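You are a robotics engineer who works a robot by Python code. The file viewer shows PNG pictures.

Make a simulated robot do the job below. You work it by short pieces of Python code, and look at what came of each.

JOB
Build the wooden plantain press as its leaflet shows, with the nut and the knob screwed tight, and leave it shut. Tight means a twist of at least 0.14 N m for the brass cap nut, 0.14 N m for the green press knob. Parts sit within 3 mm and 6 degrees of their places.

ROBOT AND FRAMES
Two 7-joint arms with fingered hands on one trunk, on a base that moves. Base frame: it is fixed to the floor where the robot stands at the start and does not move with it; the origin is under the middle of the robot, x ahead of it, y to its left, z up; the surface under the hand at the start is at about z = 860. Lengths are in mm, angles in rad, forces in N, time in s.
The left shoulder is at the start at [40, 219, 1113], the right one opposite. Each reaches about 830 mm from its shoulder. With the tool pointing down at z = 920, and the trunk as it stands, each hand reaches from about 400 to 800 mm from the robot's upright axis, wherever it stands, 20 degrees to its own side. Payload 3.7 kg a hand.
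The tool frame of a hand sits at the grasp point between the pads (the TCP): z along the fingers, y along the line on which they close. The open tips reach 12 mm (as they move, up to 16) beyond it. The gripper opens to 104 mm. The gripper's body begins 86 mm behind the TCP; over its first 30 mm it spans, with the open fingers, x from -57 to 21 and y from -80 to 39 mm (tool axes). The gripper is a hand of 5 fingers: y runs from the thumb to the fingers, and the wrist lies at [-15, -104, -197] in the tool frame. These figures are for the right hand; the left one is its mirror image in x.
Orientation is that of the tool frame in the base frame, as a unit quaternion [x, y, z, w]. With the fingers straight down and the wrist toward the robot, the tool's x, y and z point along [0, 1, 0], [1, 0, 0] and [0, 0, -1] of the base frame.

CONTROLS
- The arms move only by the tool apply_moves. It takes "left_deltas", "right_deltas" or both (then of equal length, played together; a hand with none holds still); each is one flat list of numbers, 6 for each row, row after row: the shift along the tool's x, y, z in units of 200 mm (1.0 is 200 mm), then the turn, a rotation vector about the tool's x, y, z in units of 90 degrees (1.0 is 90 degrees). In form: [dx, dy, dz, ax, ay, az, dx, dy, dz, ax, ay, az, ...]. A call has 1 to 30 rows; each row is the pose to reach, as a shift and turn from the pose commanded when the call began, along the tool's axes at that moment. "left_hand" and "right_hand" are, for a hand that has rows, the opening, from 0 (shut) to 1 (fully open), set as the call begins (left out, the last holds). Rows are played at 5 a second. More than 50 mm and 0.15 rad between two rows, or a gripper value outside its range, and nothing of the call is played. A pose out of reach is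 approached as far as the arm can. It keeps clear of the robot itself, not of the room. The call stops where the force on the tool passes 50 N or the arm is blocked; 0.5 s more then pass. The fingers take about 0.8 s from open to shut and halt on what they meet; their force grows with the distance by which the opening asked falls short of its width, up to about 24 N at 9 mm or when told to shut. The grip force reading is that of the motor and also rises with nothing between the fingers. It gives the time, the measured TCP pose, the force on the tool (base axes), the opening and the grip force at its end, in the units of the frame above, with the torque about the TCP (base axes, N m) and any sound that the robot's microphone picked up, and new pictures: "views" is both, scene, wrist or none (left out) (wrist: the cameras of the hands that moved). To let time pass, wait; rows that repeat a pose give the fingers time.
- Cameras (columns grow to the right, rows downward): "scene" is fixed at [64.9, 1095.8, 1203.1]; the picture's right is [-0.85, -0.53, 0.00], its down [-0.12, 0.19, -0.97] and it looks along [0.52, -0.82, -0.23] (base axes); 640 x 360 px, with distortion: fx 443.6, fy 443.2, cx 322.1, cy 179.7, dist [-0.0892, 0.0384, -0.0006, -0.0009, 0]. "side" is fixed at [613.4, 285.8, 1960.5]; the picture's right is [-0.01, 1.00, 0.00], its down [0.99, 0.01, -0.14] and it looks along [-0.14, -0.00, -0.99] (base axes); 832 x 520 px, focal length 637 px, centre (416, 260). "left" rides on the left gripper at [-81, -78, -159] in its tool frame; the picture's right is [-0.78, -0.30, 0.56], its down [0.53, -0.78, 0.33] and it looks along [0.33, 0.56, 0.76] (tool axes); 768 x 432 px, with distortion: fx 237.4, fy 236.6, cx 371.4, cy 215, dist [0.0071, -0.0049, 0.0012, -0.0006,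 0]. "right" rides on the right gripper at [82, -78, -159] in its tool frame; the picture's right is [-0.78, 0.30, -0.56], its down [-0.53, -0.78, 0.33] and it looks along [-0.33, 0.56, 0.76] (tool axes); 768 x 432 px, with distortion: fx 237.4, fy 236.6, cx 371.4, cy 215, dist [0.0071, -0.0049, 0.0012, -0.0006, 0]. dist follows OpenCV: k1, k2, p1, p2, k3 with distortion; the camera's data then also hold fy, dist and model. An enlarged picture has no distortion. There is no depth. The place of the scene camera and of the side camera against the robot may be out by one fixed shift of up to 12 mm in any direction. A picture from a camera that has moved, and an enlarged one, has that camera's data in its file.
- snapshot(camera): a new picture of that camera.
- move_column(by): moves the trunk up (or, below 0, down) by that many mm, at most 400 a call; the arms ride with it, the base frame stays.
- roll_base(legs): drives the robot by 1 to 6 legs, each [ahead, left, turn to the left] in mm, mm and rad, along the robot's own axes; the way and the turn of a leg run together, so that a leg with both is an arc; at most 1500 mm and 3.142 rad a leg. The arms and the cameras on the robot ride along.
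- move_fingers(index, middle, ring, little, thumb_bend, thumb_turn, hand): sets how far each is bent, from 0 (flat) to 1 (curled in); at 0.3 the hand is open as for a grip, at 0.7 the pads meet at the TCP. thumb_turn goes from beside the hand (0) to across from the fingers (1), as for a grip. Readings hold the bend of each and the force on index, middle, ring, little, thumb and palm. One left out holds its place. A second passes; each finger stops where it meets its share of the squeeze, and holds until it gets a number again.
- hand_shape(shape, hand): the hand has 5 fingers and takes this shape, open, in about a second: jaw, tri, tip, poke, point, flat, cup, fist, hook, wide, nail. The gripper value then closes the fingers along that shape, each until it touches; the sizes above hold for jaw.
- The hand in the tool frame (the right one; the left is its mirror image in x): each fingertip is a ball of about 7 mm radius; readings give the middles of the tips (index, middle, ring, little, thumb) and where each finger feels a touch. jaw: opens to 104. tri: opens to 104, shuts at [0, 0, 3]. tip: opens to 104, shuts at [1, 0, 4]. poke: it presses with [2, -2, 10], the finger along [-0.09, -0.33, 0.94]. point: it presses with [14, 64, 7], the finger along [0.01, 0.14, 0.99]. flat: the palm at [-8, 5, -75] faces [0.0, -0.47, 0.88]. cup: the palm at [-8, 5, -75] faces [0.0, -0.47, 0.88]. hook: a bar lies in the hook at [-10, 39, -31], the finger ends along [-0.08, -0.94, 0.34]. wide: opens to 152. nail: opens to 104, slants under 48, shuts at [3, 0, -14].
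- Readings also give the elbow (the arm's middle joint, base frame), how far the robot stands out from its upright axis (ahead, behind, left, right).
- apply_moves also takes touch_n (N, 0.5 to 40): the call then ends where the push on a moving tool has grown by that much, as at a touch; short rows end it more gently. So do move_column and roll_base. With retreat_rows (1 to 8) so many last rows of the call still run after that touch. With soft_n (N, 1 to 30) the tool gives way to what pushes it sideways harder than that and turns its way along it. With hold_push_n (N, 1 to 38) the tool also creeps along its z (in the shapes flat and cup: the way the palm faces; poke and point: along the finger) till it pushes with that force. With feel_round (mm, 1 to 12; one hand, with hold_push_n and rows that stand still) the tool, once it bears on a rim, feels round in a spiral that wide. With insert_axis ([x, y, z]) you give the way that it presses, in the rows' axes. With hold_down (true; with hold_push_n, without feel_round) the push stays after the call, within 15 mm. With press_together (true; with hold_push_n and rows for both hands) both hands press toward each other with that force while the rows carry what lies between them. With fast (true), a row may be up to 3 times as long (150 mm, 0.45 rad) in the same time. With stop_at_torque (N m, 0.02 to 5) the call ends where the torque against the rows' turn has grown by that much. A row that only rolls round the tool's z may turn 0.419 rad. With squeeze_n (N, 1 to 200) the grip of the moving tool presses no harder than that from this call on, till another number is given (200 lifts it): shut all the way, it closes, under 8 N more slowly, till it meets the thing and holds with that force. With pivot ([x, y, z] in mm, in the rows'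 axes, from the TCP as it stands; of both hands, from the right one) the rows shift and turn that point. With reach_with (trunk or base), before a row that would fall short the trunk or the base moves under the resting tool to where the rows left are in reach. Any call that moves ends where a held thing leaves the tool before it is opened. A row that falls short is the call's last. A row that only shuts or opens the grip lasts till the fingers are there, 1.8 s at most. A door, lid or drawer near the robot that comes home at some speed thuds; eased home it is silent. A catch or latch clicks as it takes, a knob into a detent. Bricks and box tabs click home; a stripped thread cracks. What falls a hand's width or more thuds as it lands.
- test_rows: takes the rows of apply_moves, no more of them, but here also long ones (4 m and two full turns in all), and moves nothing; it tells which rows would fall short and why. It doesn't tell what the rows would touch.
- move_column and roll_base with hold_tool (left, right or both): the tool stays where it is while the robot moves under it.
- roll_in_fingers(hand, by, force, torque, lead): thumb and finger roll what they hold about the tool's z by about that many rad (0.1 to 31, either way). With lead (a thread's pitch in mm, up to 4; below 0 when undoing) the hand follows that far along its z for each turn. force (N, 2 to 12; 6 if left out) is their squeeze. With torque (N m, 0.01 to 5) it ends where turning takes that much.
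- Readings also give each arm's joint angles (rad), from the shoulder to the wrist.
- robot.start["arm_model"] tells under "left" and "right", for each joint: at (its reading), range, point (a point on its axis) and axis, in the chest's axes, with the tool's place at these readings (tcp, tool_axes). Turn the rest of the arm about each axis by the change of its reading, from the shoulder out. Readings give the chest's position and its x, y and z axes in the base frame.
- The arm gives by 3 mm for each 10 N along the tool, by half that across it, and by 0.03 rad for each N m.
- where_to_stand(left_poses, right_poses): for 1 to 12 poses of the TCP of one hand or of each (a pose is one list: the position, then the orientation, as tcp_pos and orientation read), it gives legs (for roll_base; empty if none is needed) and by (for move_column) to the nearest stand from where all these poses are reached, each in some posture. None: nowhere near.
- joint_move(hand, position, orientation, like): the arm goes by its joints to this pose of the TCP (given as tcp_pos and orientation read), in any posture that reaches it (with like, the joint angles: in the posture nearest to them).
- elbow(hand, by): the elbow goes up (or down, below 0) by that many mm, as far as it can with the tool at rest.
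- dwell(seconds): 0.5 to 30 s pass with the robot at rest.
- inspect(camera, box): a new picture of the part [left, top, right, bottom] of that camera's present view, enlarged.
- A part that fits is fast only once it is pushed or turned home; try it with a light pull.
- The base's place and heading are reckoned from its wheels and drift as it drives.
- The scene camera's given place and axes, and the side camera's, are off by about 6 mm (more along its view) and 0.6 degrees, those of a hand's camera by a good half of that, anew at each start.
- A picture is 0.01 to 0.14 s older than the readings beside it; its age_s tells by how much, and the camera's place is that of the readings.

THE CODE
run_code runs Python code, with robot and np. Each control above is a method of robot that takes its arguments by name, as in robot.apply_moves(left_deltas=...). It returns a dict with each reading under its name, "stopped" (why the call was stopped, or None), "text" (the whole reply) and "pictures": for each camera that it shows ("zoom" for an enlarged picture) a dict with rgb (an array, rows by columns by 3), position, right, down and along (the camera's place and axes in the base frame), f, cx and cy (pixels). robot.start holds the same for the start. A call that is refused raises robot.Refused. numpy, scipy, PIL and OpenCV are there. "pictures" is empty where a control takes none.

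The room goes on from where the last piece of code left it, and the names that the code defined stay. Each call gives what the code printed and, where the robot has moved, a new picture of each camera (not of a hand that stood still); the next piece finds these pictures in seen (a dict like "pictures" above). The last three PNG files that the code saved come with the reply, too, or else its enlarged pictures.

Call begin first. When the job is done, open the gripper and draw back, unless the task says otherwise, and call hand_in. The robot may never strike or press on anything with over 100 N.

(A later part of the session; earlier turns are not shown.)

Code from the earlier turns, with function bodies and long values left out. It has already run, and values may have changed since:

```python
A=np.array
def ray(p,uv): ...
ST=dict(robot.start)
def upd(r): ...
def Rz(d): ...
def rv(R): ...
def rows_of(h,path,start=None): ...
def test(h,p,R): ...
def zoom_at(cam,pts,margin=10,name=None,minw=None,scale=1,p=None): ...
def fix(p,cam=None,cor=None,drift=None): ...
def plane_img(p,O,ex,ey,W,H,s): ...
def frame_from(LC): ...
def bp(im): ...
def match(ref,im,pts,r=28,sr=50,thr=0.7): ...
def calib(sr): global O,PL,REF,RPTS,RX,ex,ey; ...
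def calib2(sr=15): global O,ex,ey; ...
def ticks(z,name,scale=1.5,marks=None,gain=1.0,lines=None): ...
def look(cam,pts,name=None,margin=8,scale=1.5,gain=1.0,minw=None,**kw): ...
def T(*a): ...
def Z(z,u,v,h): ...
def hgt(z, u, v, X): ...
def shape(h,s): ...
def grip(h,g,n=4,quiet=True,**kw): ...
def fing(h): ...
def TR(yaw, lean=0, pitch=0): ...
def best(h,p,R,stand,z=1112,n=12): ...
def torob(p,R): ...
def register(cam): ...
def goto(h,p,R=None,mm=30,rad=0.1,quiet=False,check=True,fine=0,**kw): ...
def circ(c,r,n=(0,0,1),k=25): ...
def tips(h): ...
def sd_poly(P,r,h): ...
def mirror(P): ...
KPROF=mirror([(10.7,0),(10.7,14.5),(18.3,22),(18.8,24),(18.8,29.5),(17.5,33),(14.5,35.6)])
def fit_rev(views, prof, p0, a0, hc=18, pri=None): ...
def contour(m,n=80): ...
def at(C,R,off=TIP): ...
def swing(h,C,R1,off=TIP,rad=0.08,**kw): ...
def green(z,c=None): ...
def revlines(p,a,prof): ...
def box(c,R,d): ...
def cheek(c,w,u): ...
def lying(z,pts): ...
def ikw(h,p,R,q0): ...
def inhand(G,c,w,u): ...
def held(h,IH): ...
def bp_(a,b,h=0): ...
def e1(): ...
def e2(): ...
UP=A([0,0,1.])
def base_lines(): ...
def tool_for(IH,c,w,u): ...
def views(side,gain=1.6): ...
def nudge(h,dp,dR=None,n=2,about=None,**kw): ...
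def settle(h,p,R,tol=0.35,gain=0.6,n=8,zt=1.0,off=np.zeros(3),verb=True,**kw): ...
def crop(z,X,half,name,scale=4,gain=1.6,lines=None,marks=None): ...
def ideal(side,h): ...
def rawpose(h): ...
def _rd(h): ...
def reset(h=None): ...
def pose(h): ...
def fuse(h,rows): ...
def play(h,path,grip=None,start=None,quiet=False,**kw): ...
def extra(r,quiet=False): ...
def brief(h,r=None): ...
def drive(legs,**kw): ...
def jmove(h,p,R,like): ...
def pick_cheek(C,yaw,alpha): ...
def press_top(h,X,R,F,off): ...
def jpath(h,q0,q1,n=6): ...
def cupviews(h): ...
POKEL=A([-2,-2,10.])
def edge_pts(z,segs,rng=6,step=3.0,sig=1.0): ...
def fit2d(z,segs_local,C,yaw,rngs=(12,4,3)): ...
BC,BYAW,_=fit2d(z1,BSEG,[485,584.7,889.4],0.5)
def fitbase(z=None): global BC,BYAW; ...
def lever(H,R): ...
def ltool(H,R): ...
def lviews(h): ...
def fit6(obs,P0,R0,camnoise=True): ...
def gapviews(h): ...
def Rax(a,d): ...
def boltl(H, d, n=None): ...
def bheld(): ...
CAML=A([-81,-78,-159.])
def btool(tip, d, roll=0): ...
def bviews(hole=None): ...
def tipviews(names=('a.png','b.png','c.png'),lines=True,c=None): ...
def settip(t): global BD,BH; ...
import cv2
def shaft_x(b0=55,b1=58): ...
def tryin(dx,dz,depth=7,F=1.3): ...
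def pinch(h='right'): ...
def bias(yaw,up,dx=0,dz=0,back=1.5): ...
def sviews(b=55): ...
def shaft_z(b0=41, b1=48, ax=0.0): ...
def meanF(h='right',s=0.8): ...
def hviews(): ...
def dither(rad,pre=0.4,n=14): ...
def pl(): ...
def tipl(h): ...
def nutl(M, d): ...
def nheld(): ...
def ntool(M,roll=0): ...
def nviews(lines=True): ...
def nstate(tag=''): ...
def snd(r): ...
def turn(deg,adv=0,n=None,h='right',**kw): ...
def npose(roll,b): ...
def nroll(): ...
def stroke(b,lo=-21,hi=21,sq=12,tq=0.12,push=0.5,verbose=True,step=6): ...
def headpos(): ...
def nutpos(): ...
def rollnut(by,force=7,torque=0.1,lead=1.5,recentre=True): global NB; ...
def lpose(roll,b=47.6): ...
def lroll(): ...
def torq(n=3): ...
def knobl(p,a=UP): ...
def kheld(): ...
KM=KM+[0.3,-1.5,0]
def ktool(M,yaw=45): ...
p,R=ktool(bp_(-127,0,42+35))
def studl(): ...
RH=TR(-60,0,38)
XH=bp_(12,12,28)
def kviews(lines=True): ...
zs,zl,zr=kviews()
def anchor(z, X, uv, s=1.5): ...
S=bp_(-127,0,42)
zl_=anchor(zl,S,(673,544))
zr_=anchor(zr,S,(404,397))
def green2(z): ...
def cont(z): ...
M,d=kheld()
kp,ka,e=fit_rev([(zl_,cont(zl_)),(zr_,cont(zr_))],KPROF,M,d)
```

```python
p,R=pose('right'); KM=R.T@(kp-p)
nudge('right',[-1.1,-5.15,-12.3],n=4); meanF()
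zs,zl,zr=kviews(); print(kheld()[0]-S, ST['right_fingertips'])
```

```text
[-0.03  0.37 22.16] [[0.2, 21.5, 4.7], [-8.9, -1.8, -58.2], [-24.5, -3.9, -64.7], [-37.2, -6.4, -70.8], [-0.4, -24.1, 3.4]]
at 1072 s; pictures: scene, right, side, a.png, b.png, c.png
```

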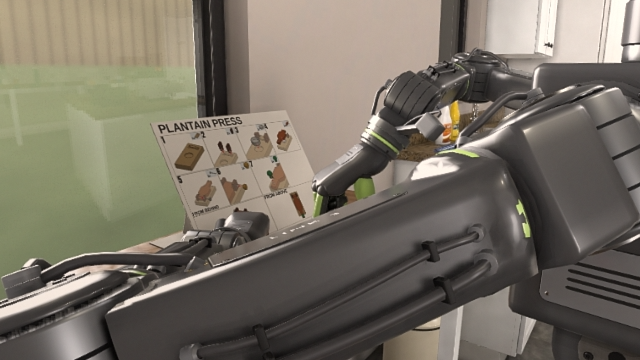

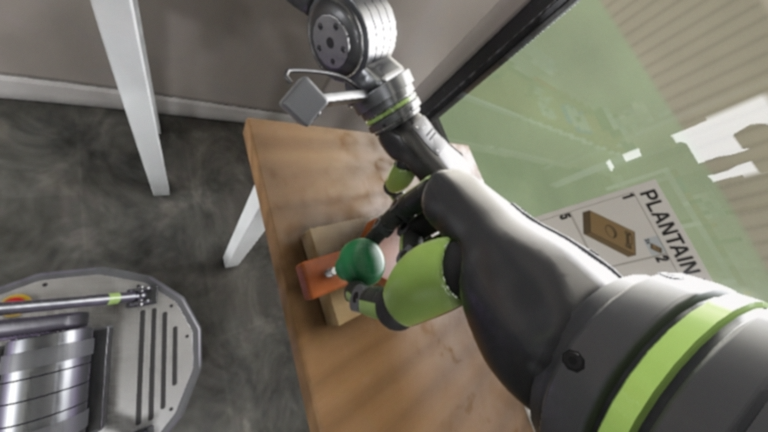

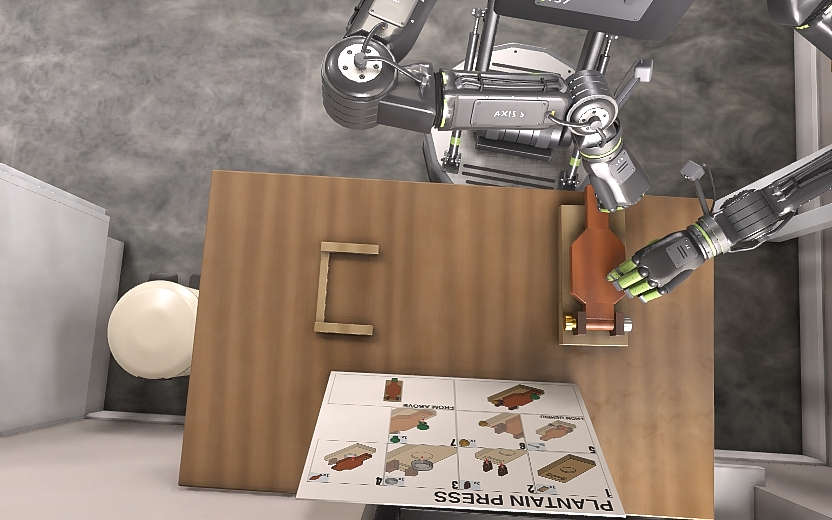

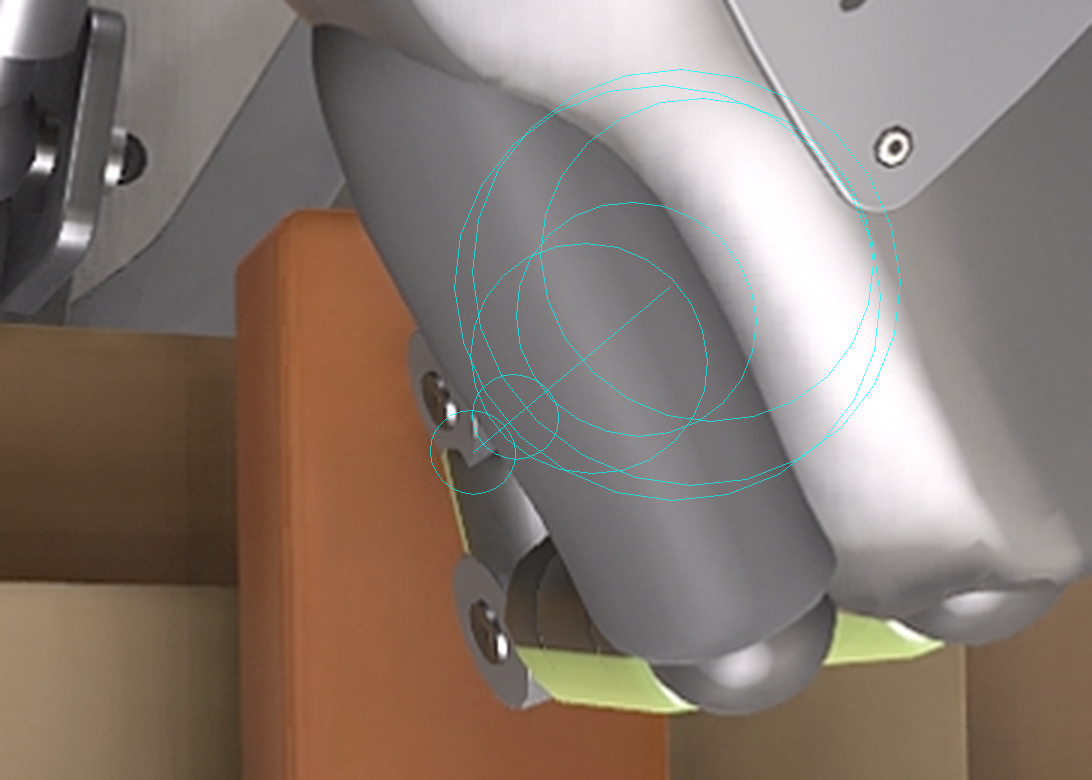

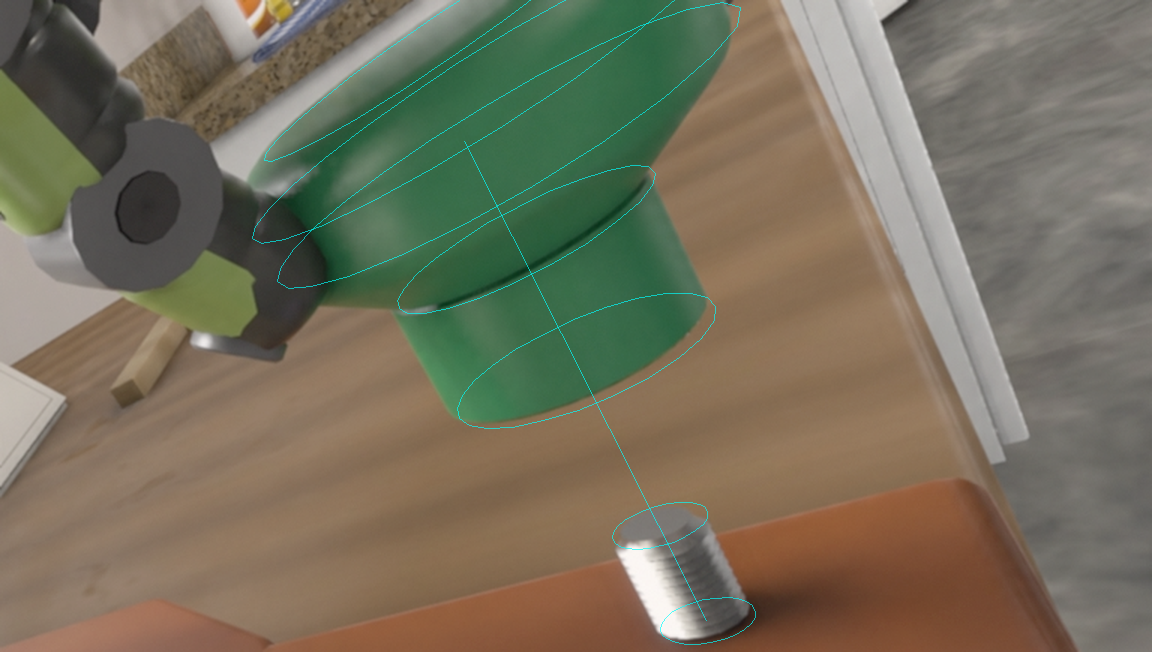

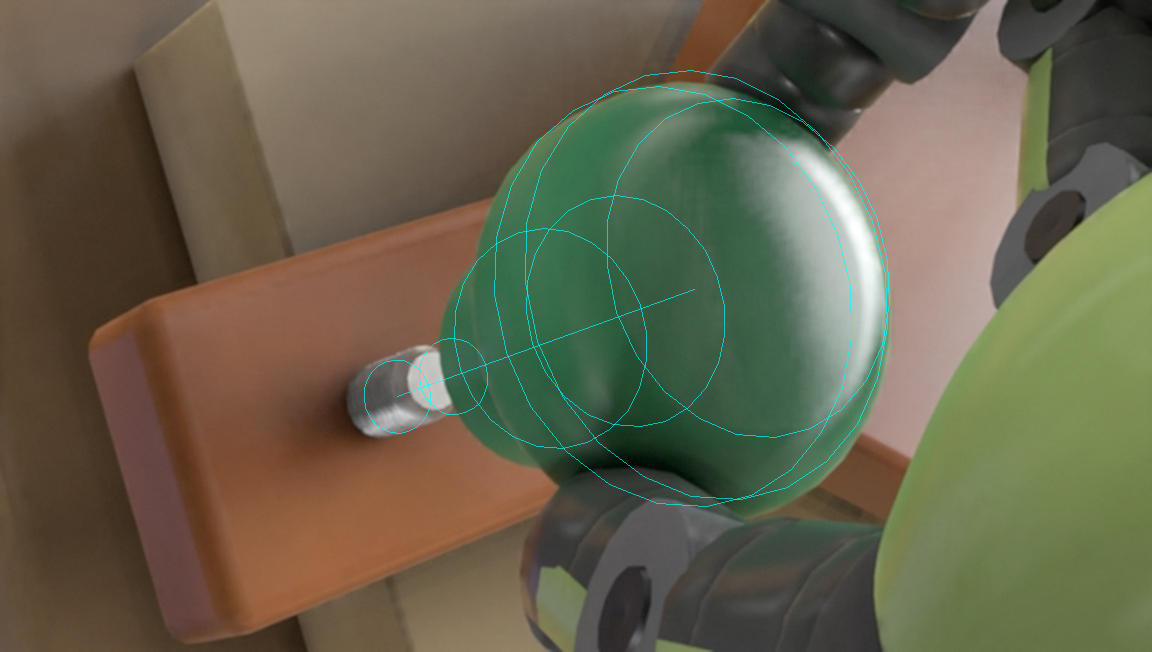

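```python
zl_=anchor(zl,S,(657,522)); zr_=anchor(zr,S,(434,381))
M,d=kheld(); kp,ka,e=fit_rev([(zl_,cont(zl_)),(zr_,cont(zr_))],KPROF,M,d); print('fit',kp-S,ka,e,'model',M-S)
p,R=pose('right'); KM=R.T@(kp-p); o=kp-S
def kstate(tag=''):
    print(tag,'mouth',(kheld()[0]-S).round(2),'F',ST['right_contact_force'],'M',ST['right_moment'],'LF',ST['left_contact_force'],'ff',ST['right_finger forces'][0],ST['right_finger forces'][4])
nudge('right',[-o[0],-o[1],3-o[2]],n=5); kstate()
r=nudge('right',[0,0,-14],n=28,touch_n=1.5); kstate(); snd(r)
zs,zl,zr=kviews()
```

```text
fit [ 0.45 -0.58 21.89] [ 0.01 -0.02  1.  ] 0.4080206881405964 model [-0.03  0.37 22.16]
 mouth [0.08 0.05 3.1 ] F [-0.1, 0.4, -0.3] M [-0.02, -0.02, -0.01] LF [1.3, -2.2, 7.2] ff 9.7 9.8
right t 1078.8 p [358.5  577.63 955.  ] z [ 0.  0. -1.] y [0.71 0.7  0.  ] F [-0.3, -0.1, -1.5] M [0.01, 0.0, 0.0] open 29.2 gf 11.3 ff [9.4, 0.0, 0.0, 0.1, 9.6, 0.0] STOP stopped in row 24 (right hand): the force on the tool changed by as much as was asked; the
   >> left_touch: [[-7.2, -8.8, 5.2], -, -, -, -] | right_touch: [[1.2, 17.3, 4.4], -, -, -, [2.5, -18.0, 3.2]]
 mouth [ 1.86 -0.42 -7.69] F [-0.3, -0.1, -1.5] M [0.01, 0.0, 0.0] LF [1.1, 0.0, 4.5] ff 9.4 9.6
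at 1079 s; pictures: scene, right, side, a.png, b.png, c.png
```

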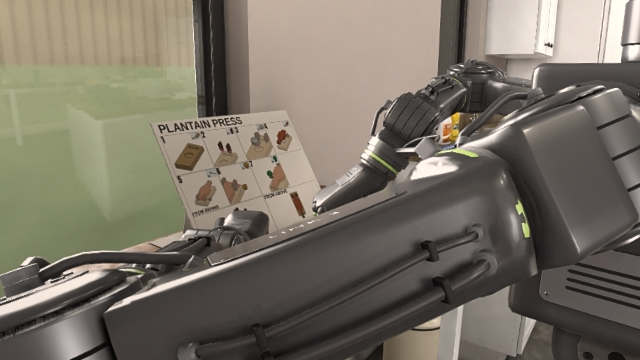

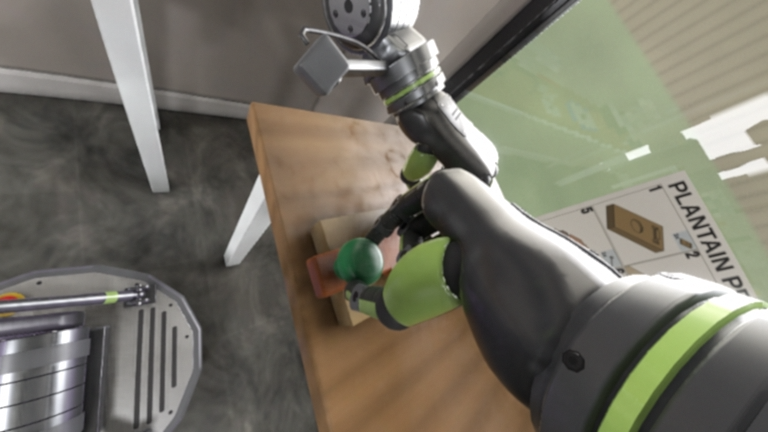

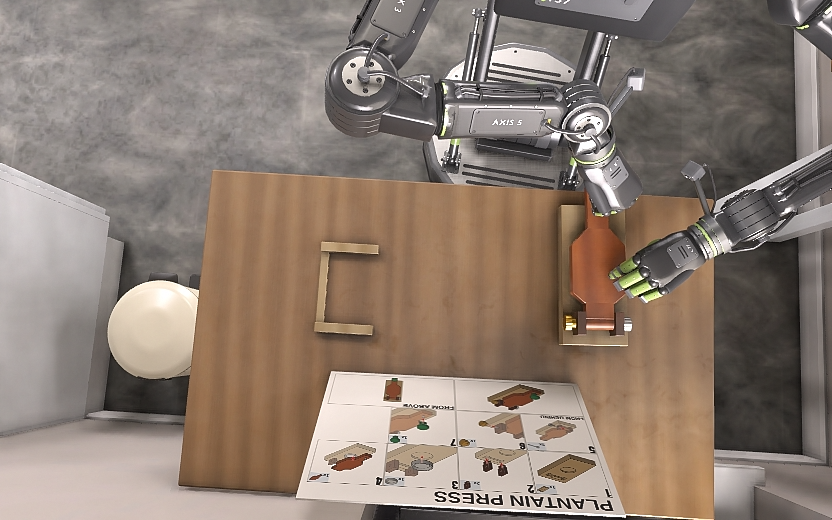

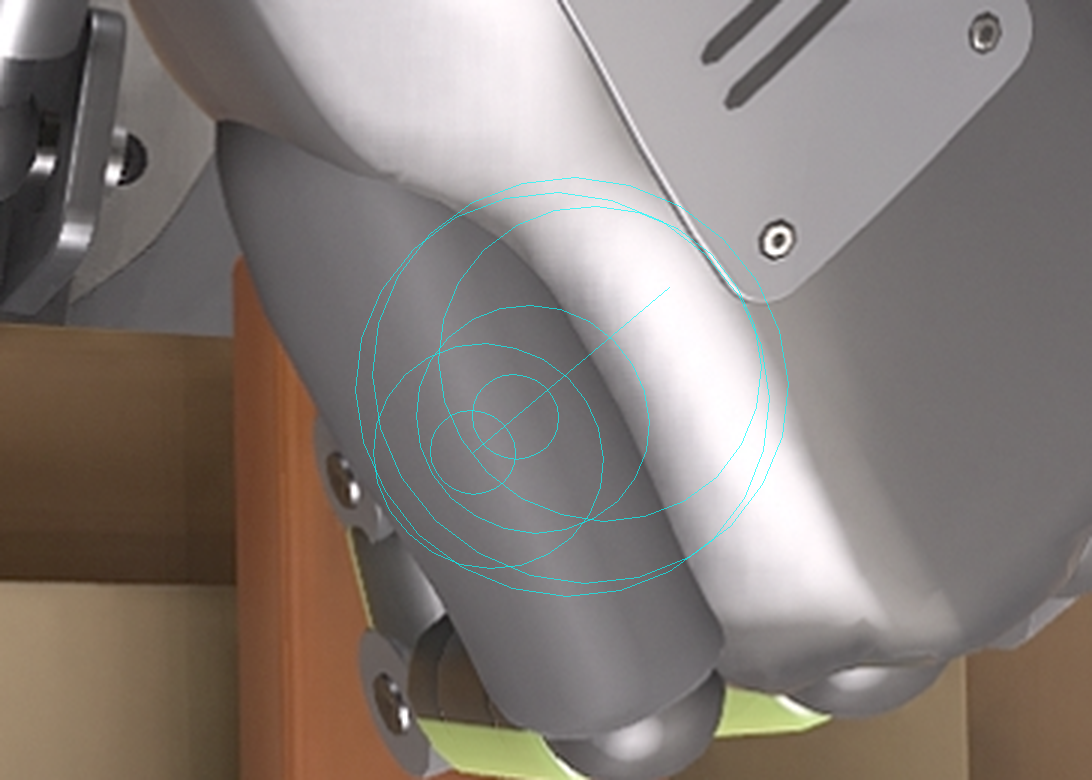

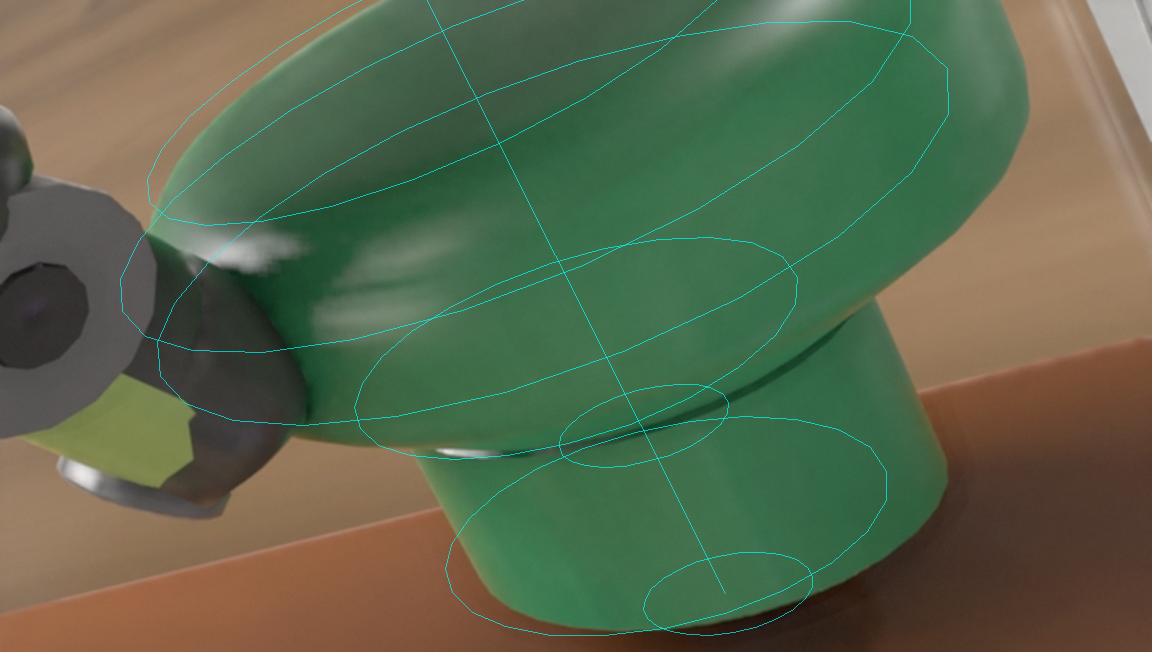

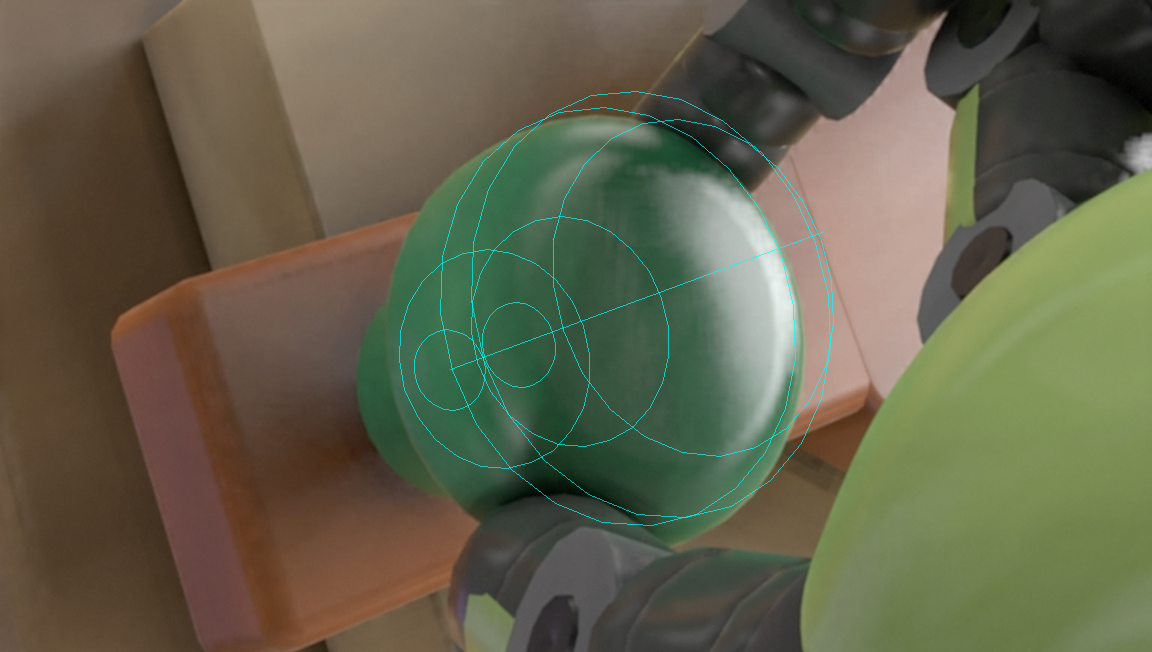

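```python
KC=A([0.5,-1.0,3.5])
def kturn(deg,dz=0,n=None,**kw):
    p,R=pose('right'); c=p+R@KC; n=n or max(2,int(abs(deg)/6))
    path=[(c+Rz(-deg*i/n)@(p-c)+[0,0,dz*i/n],Rz(-deg*i/n)@R) for i in range(1,n+1)]
    r=play('right',path+[path[-1]]*2,quiet=True,**kw); snd(r); return r
for i in range(4):
    nudge('right',[0,0,-0.5],n=2); F,M=meanF(); kstate('press')
    if F[2]>1.5: break
for i in range(3):
    r=kturn(15,-0.07,stop_at_torque=0.1); kstate('turn')
    if r['stopped']: break
nudge('right',[0,0,1.6],n=4); meanF(); kstate('pull')
nudge('right',[0,0,-1.0],n=3); meanF(); kstate('back')
def kgap(name='a.png'):
    return look('left',[bp_(-127,0,26),bp_(-127,0,60),bp_(-150,0,28),bp_(-105,0,28)],name,gain=1.5,lines=[circ(bp_(-127,0,h),10.7,UP) for h in(28,)]+lever(bp_(85,0,18),Rz(BYAW))[:1])
z=kgap()
```

```text
press mouth [ 1.91 -0.52 -7.89] F [-0.2, 0.2, -0.3] M [-0.03, 0.01, 0.01] LF [-0.7, 0.5, 1.7] ff 9.4 9.5
press mouth [ 1.97 -0.4  -8.29] F [0.0, -0.5, 1.9] M [0.02, 0.02, -0.01] LF [-0.1, 0.2, 0.8] ff 9.8 10.0
turn mouth [ 2.32 -0.45 -8.26] F [0.1, 0.6, 2.7] M [-0.01, 0.01, 0.04] LF [-0.1, 0.5, 0.5] ff 10.5 10.3
turn mouth [ 2.73 -0.99 -8.25] F [-1.8, 0.3, 2.6] M [0.02, 0.02, 0.01] LF [0.2, -0.6, -0.3] ff 10.2 10.7
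turn mouth [ 2.94 -1.65 -8.25] F [-0.7, 0.1, 3.4] M [0.03, -0.01, 0.03] LF [-0.1, 0.3, -0.1] ff 10.1 11.2
pull mouth [ 2.85 -1.6  -6.88] F [-1.0, -0.7, 0.9] M [0.0, -0.03, 0.01] LF [0.3, 0.9, -0.1] ff 10.0 10.7
back mouth [ 2.75 -1.56 -7.85] F [-0.1, 0.0, 1.8] M [0.02, -0.01, 0.0] LF [0.0, -0.2, -0.3] ff 10.5 10.1
at 1089 s; pictures: scene, right, side, a.png
```

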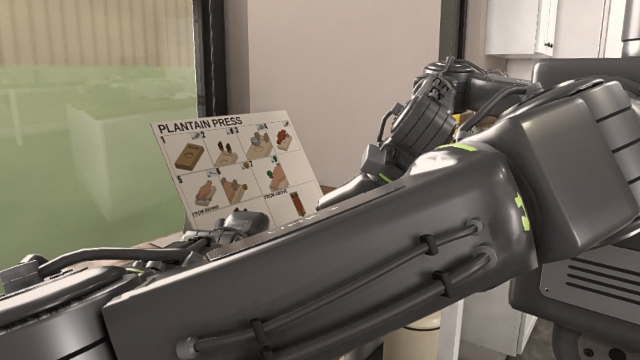

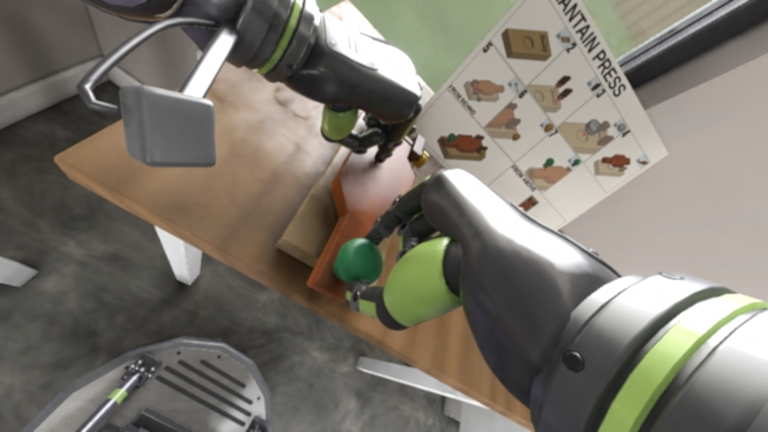

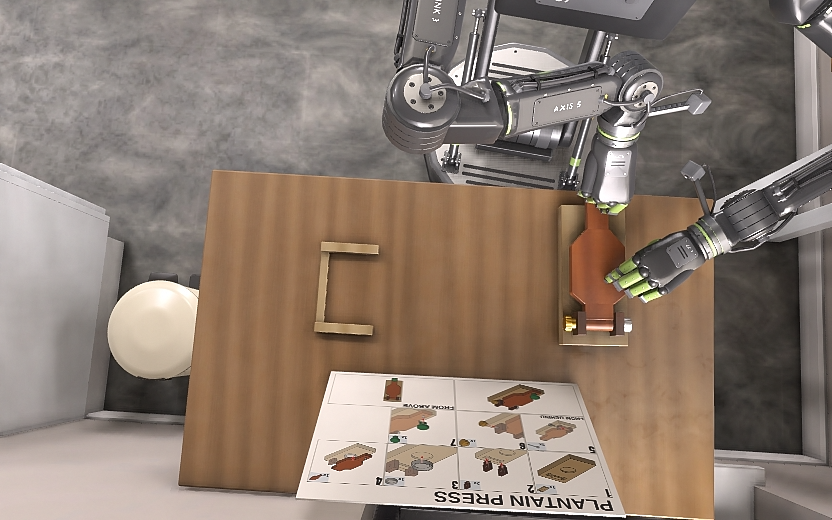

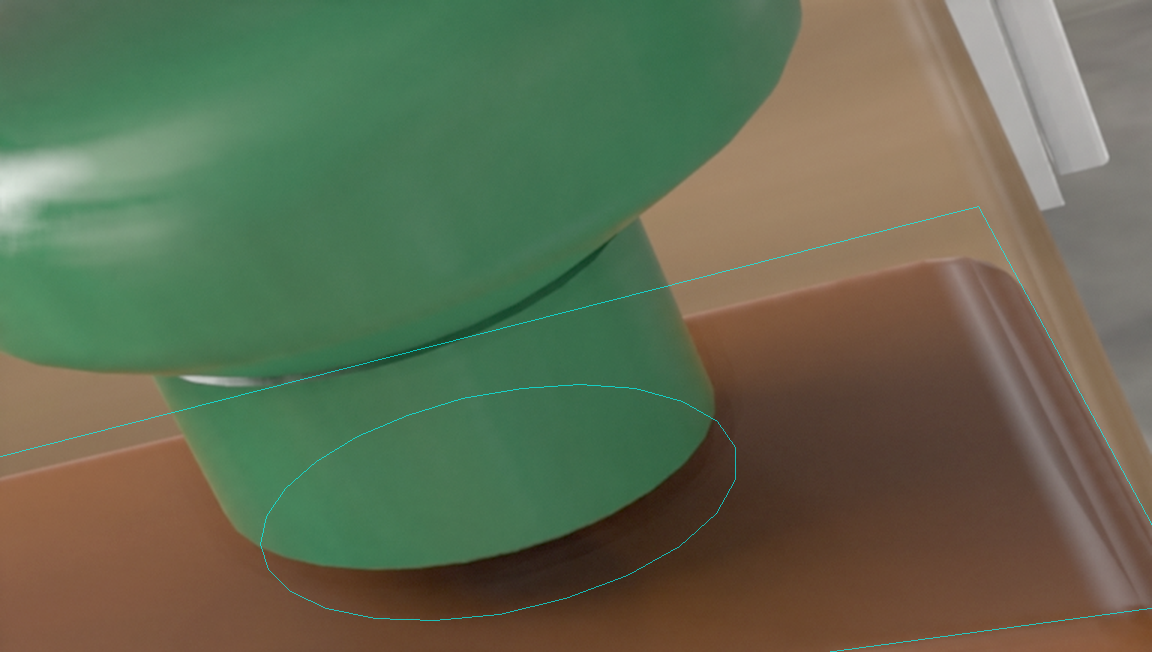

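```python
def kgap(name='a.png'):
    return look('left',[bp_(-127,0,26),bp_(-127,0,66),bp_(-152,0,28),bp_(-100,0,28),bp_(-127,18,8)],name,gain=1.5,scale=1.2)
grip('right',0.44,n=2)
kturn(-45)
nudge('left',[0,0,-2],n=3); print(meanF('left'))
z0=kgap('a.png')
def rollknob(by,force=6,torque=0.09,lead=1.5):
    r=upd(robot.roll_in_fingers(hand='right',by=by,force=force,torque=torque,lead=lead)); reset('right')
    t=r['text'].split('\n'); i=[k for k,l in enumerate(t) if l.startswith('chest axes')]; print(t[i[0]+1:] if i else t[-5:], r['stopped']); snd(r); kstate(); return r
r=rollknob(6.28)
z1=kgap('b.png')
zr=look('right',[S-[0,0,14],S+[0,0,36]],'c.png',gain=1.3)
```

```text
(array([ 0.6, -0.4,  1.5]), array([-0.07,  0.02, -0.01]))
['fingers rolled: 6.301', 'strokes: 11'] None
 mouth [  1.28   0.17 -10.68] F [0.3, 0.4, -0.4] M [0.0, 0.02, 0.02] LF [-0.3, 0.4, 1.2] ff 0.0 0.1
at 1119 s; pictures: scene, right, side, a.png, b.png, c.png
```

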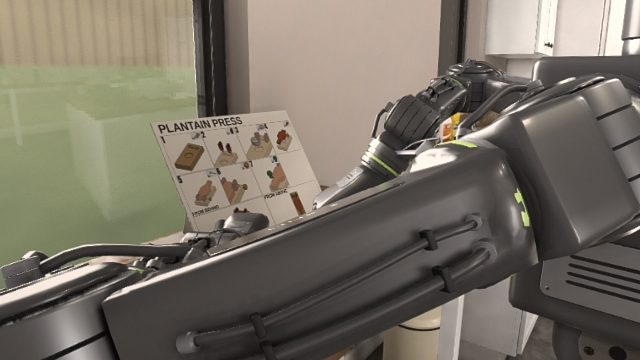

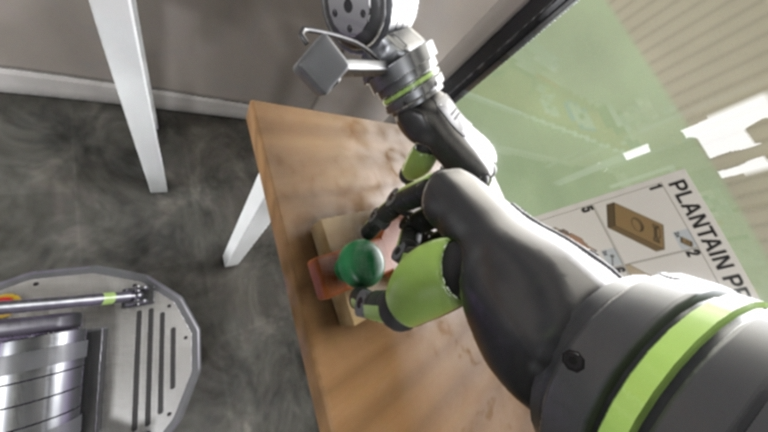

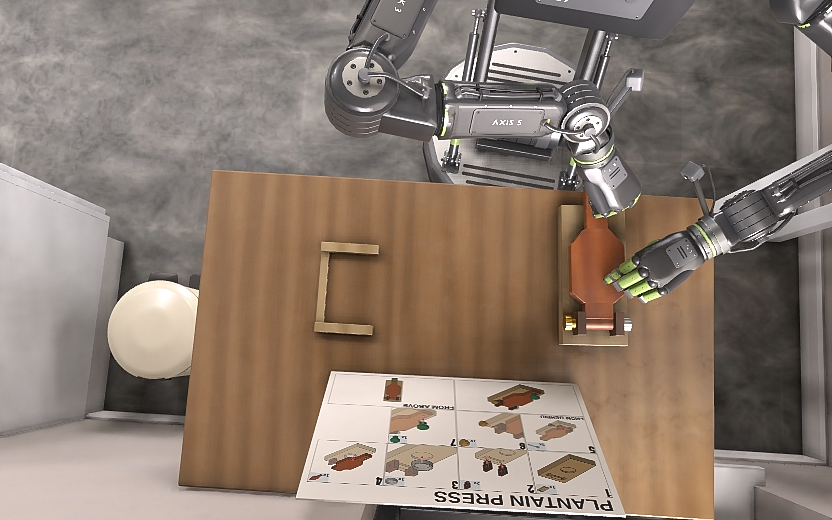

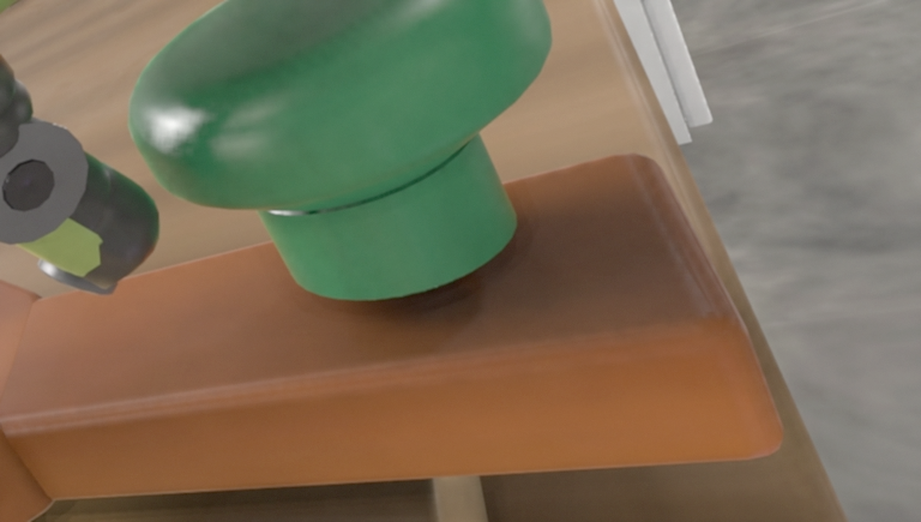

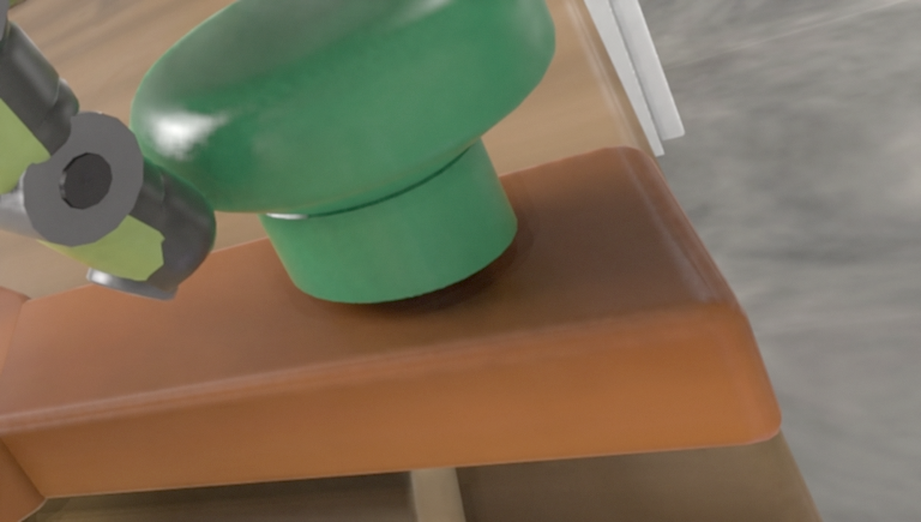

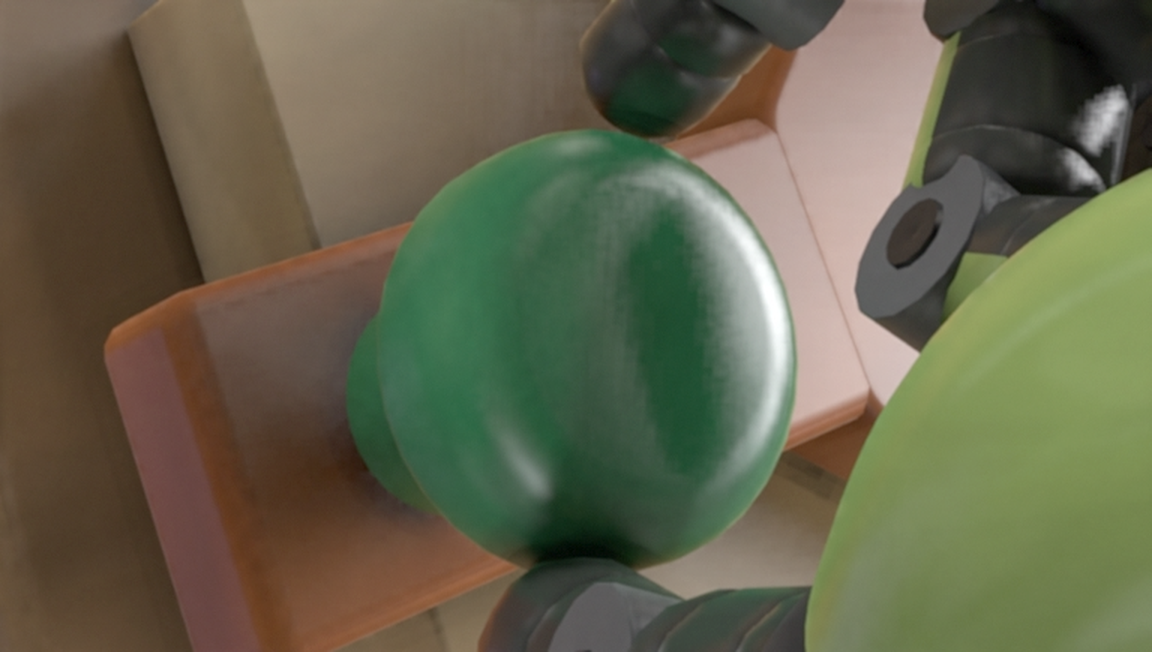

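```python
for i in range(4):
    r=rollknob(6.28,force=7,torque=0.08,lead=1.3)
    rolled=float([l for l in r['text'].split('\n') if l.startswith('fingers rolled')][0].split(':')[1])
    z=kgap('abc'[min(i,2)]+'.png')
    if r['stopped'] or rolled<6 or i==2: break
fitbase()
```

```text
['fingers rolled: 6.231', 'strokes: 10'] None
 mouth [  1.78  -0.57 -10.39] F [-0.1, 0.4, 0.3] M [-0.02, 0.02, 0.02] LF [0.8, -0.4, 1.9] ff 0.0 0.0
['fingers rolled: 4.974', 'strokes: 7', 'stopped: the twist at the wrist rose to the torque asked for'] the twist at the wrist rose to the torque asked for
 mouth [  1.09  -1.37 -11.89] F [-0.9, 0.0, -0.7] M [0.02, -0.02, -0.02] LF [1.0, -0.8, 1.4] ff 0.0 0.0
base [480.62 578.87 889.4 ] -1.78 0.31
at 1158 s; pictures: scene, side, a.png, b.png
```

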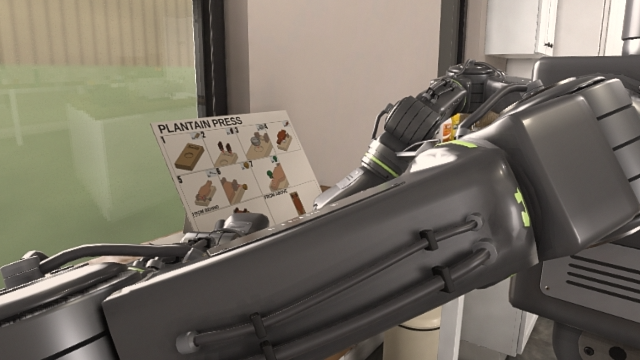

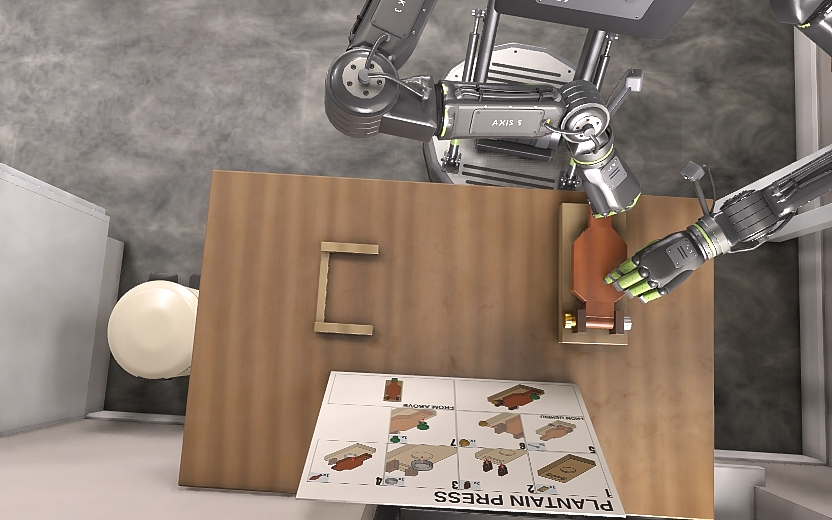

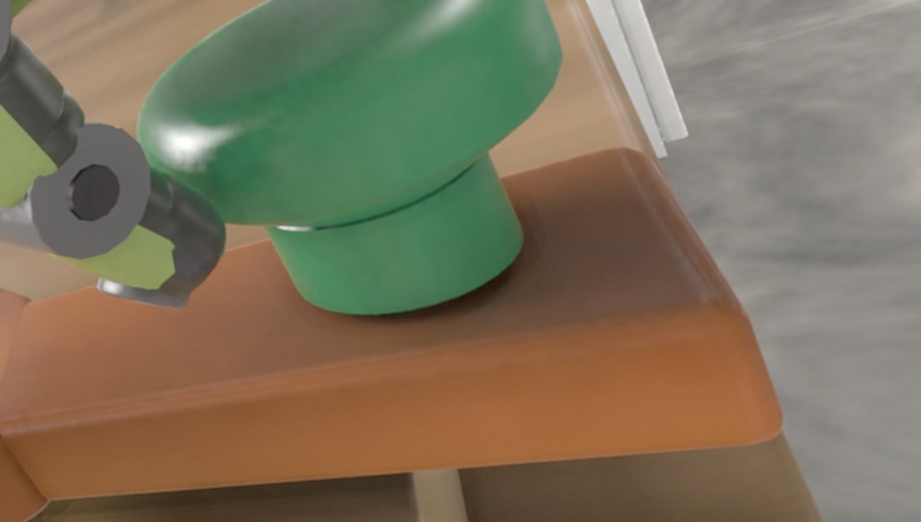

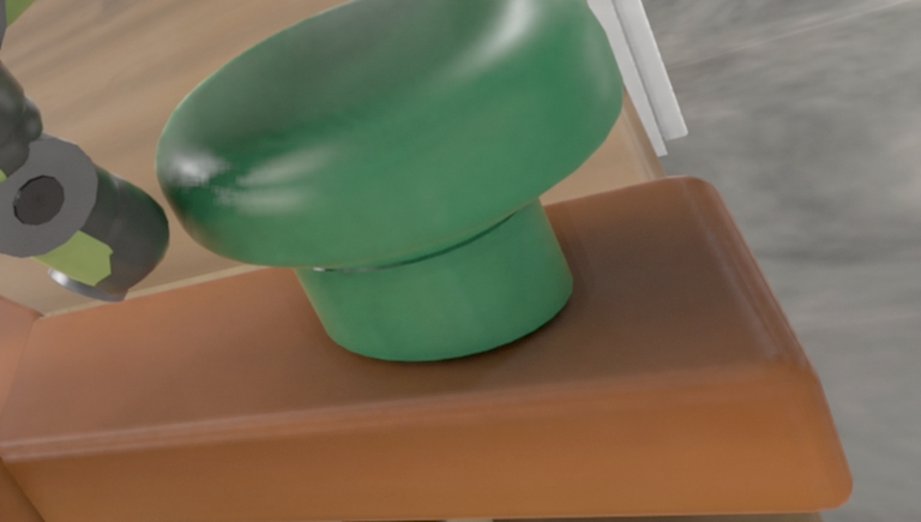

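```python
grip('right',0.52,n=2); nudge('right',[0,0,40],n=5,touch_n=4); goto('right',[350,500,1020],TR(50),quiet=True)
nudge('left',[0,0,40],n=4); goto('left',[495,680,1010],TR(-75,8,8),quiet=True)
shape('left','tri'); grip('left',1.0)
fitbase(); L=pl()+lever(bp_(85,0,18),Rz(BYAW))+knobl(bp_(-127,0,28))
zs=look('side',[bp_(120,55),bp_(-150,-55)],'a.png',gain=1.2,lines=L)
RG=TR(-90+BYAW,8); PG=bp_(0,0.5,24); print(test('left',PG,RG)); ikw('left',PG,RG,ST['left_joint angles']); print(ST['left_fingertips'])
zl=look('left',[bp_(-127,0,26),bp_(-127,0,66),bp_(-152,0,28),bp_(-100,0,28)],'b.png',gain=1.3,lines=L)
```

```text
base [480.54 578.95 889.4 ] -1.8 0.49
every row is in reach
left fingertips at the last pose, as now bent (base frame): [[471.0, 512.0, 912.0], [489.0, 512.0, 909.0], [515.0, 577.0, 965.0], [527.0, 577.0, 970.0], [484.0, 630.0, 912.0]]
ik 0.0 [ 1.4   0.76 -1.48  1.57  1.96 -1.11 -0.7 ] [ 350.  907. 1116.] 0.9
[[-9.1, 59.2, 3.2], [8.5, 58.8, 3.9], [24.8, -6.9, -55.3], [36.2, -7.7, -62.0], [0.0, -58.2, 2.3]]
at 1170 s; pictures: scene, right, left, side, a.png, b.png
```

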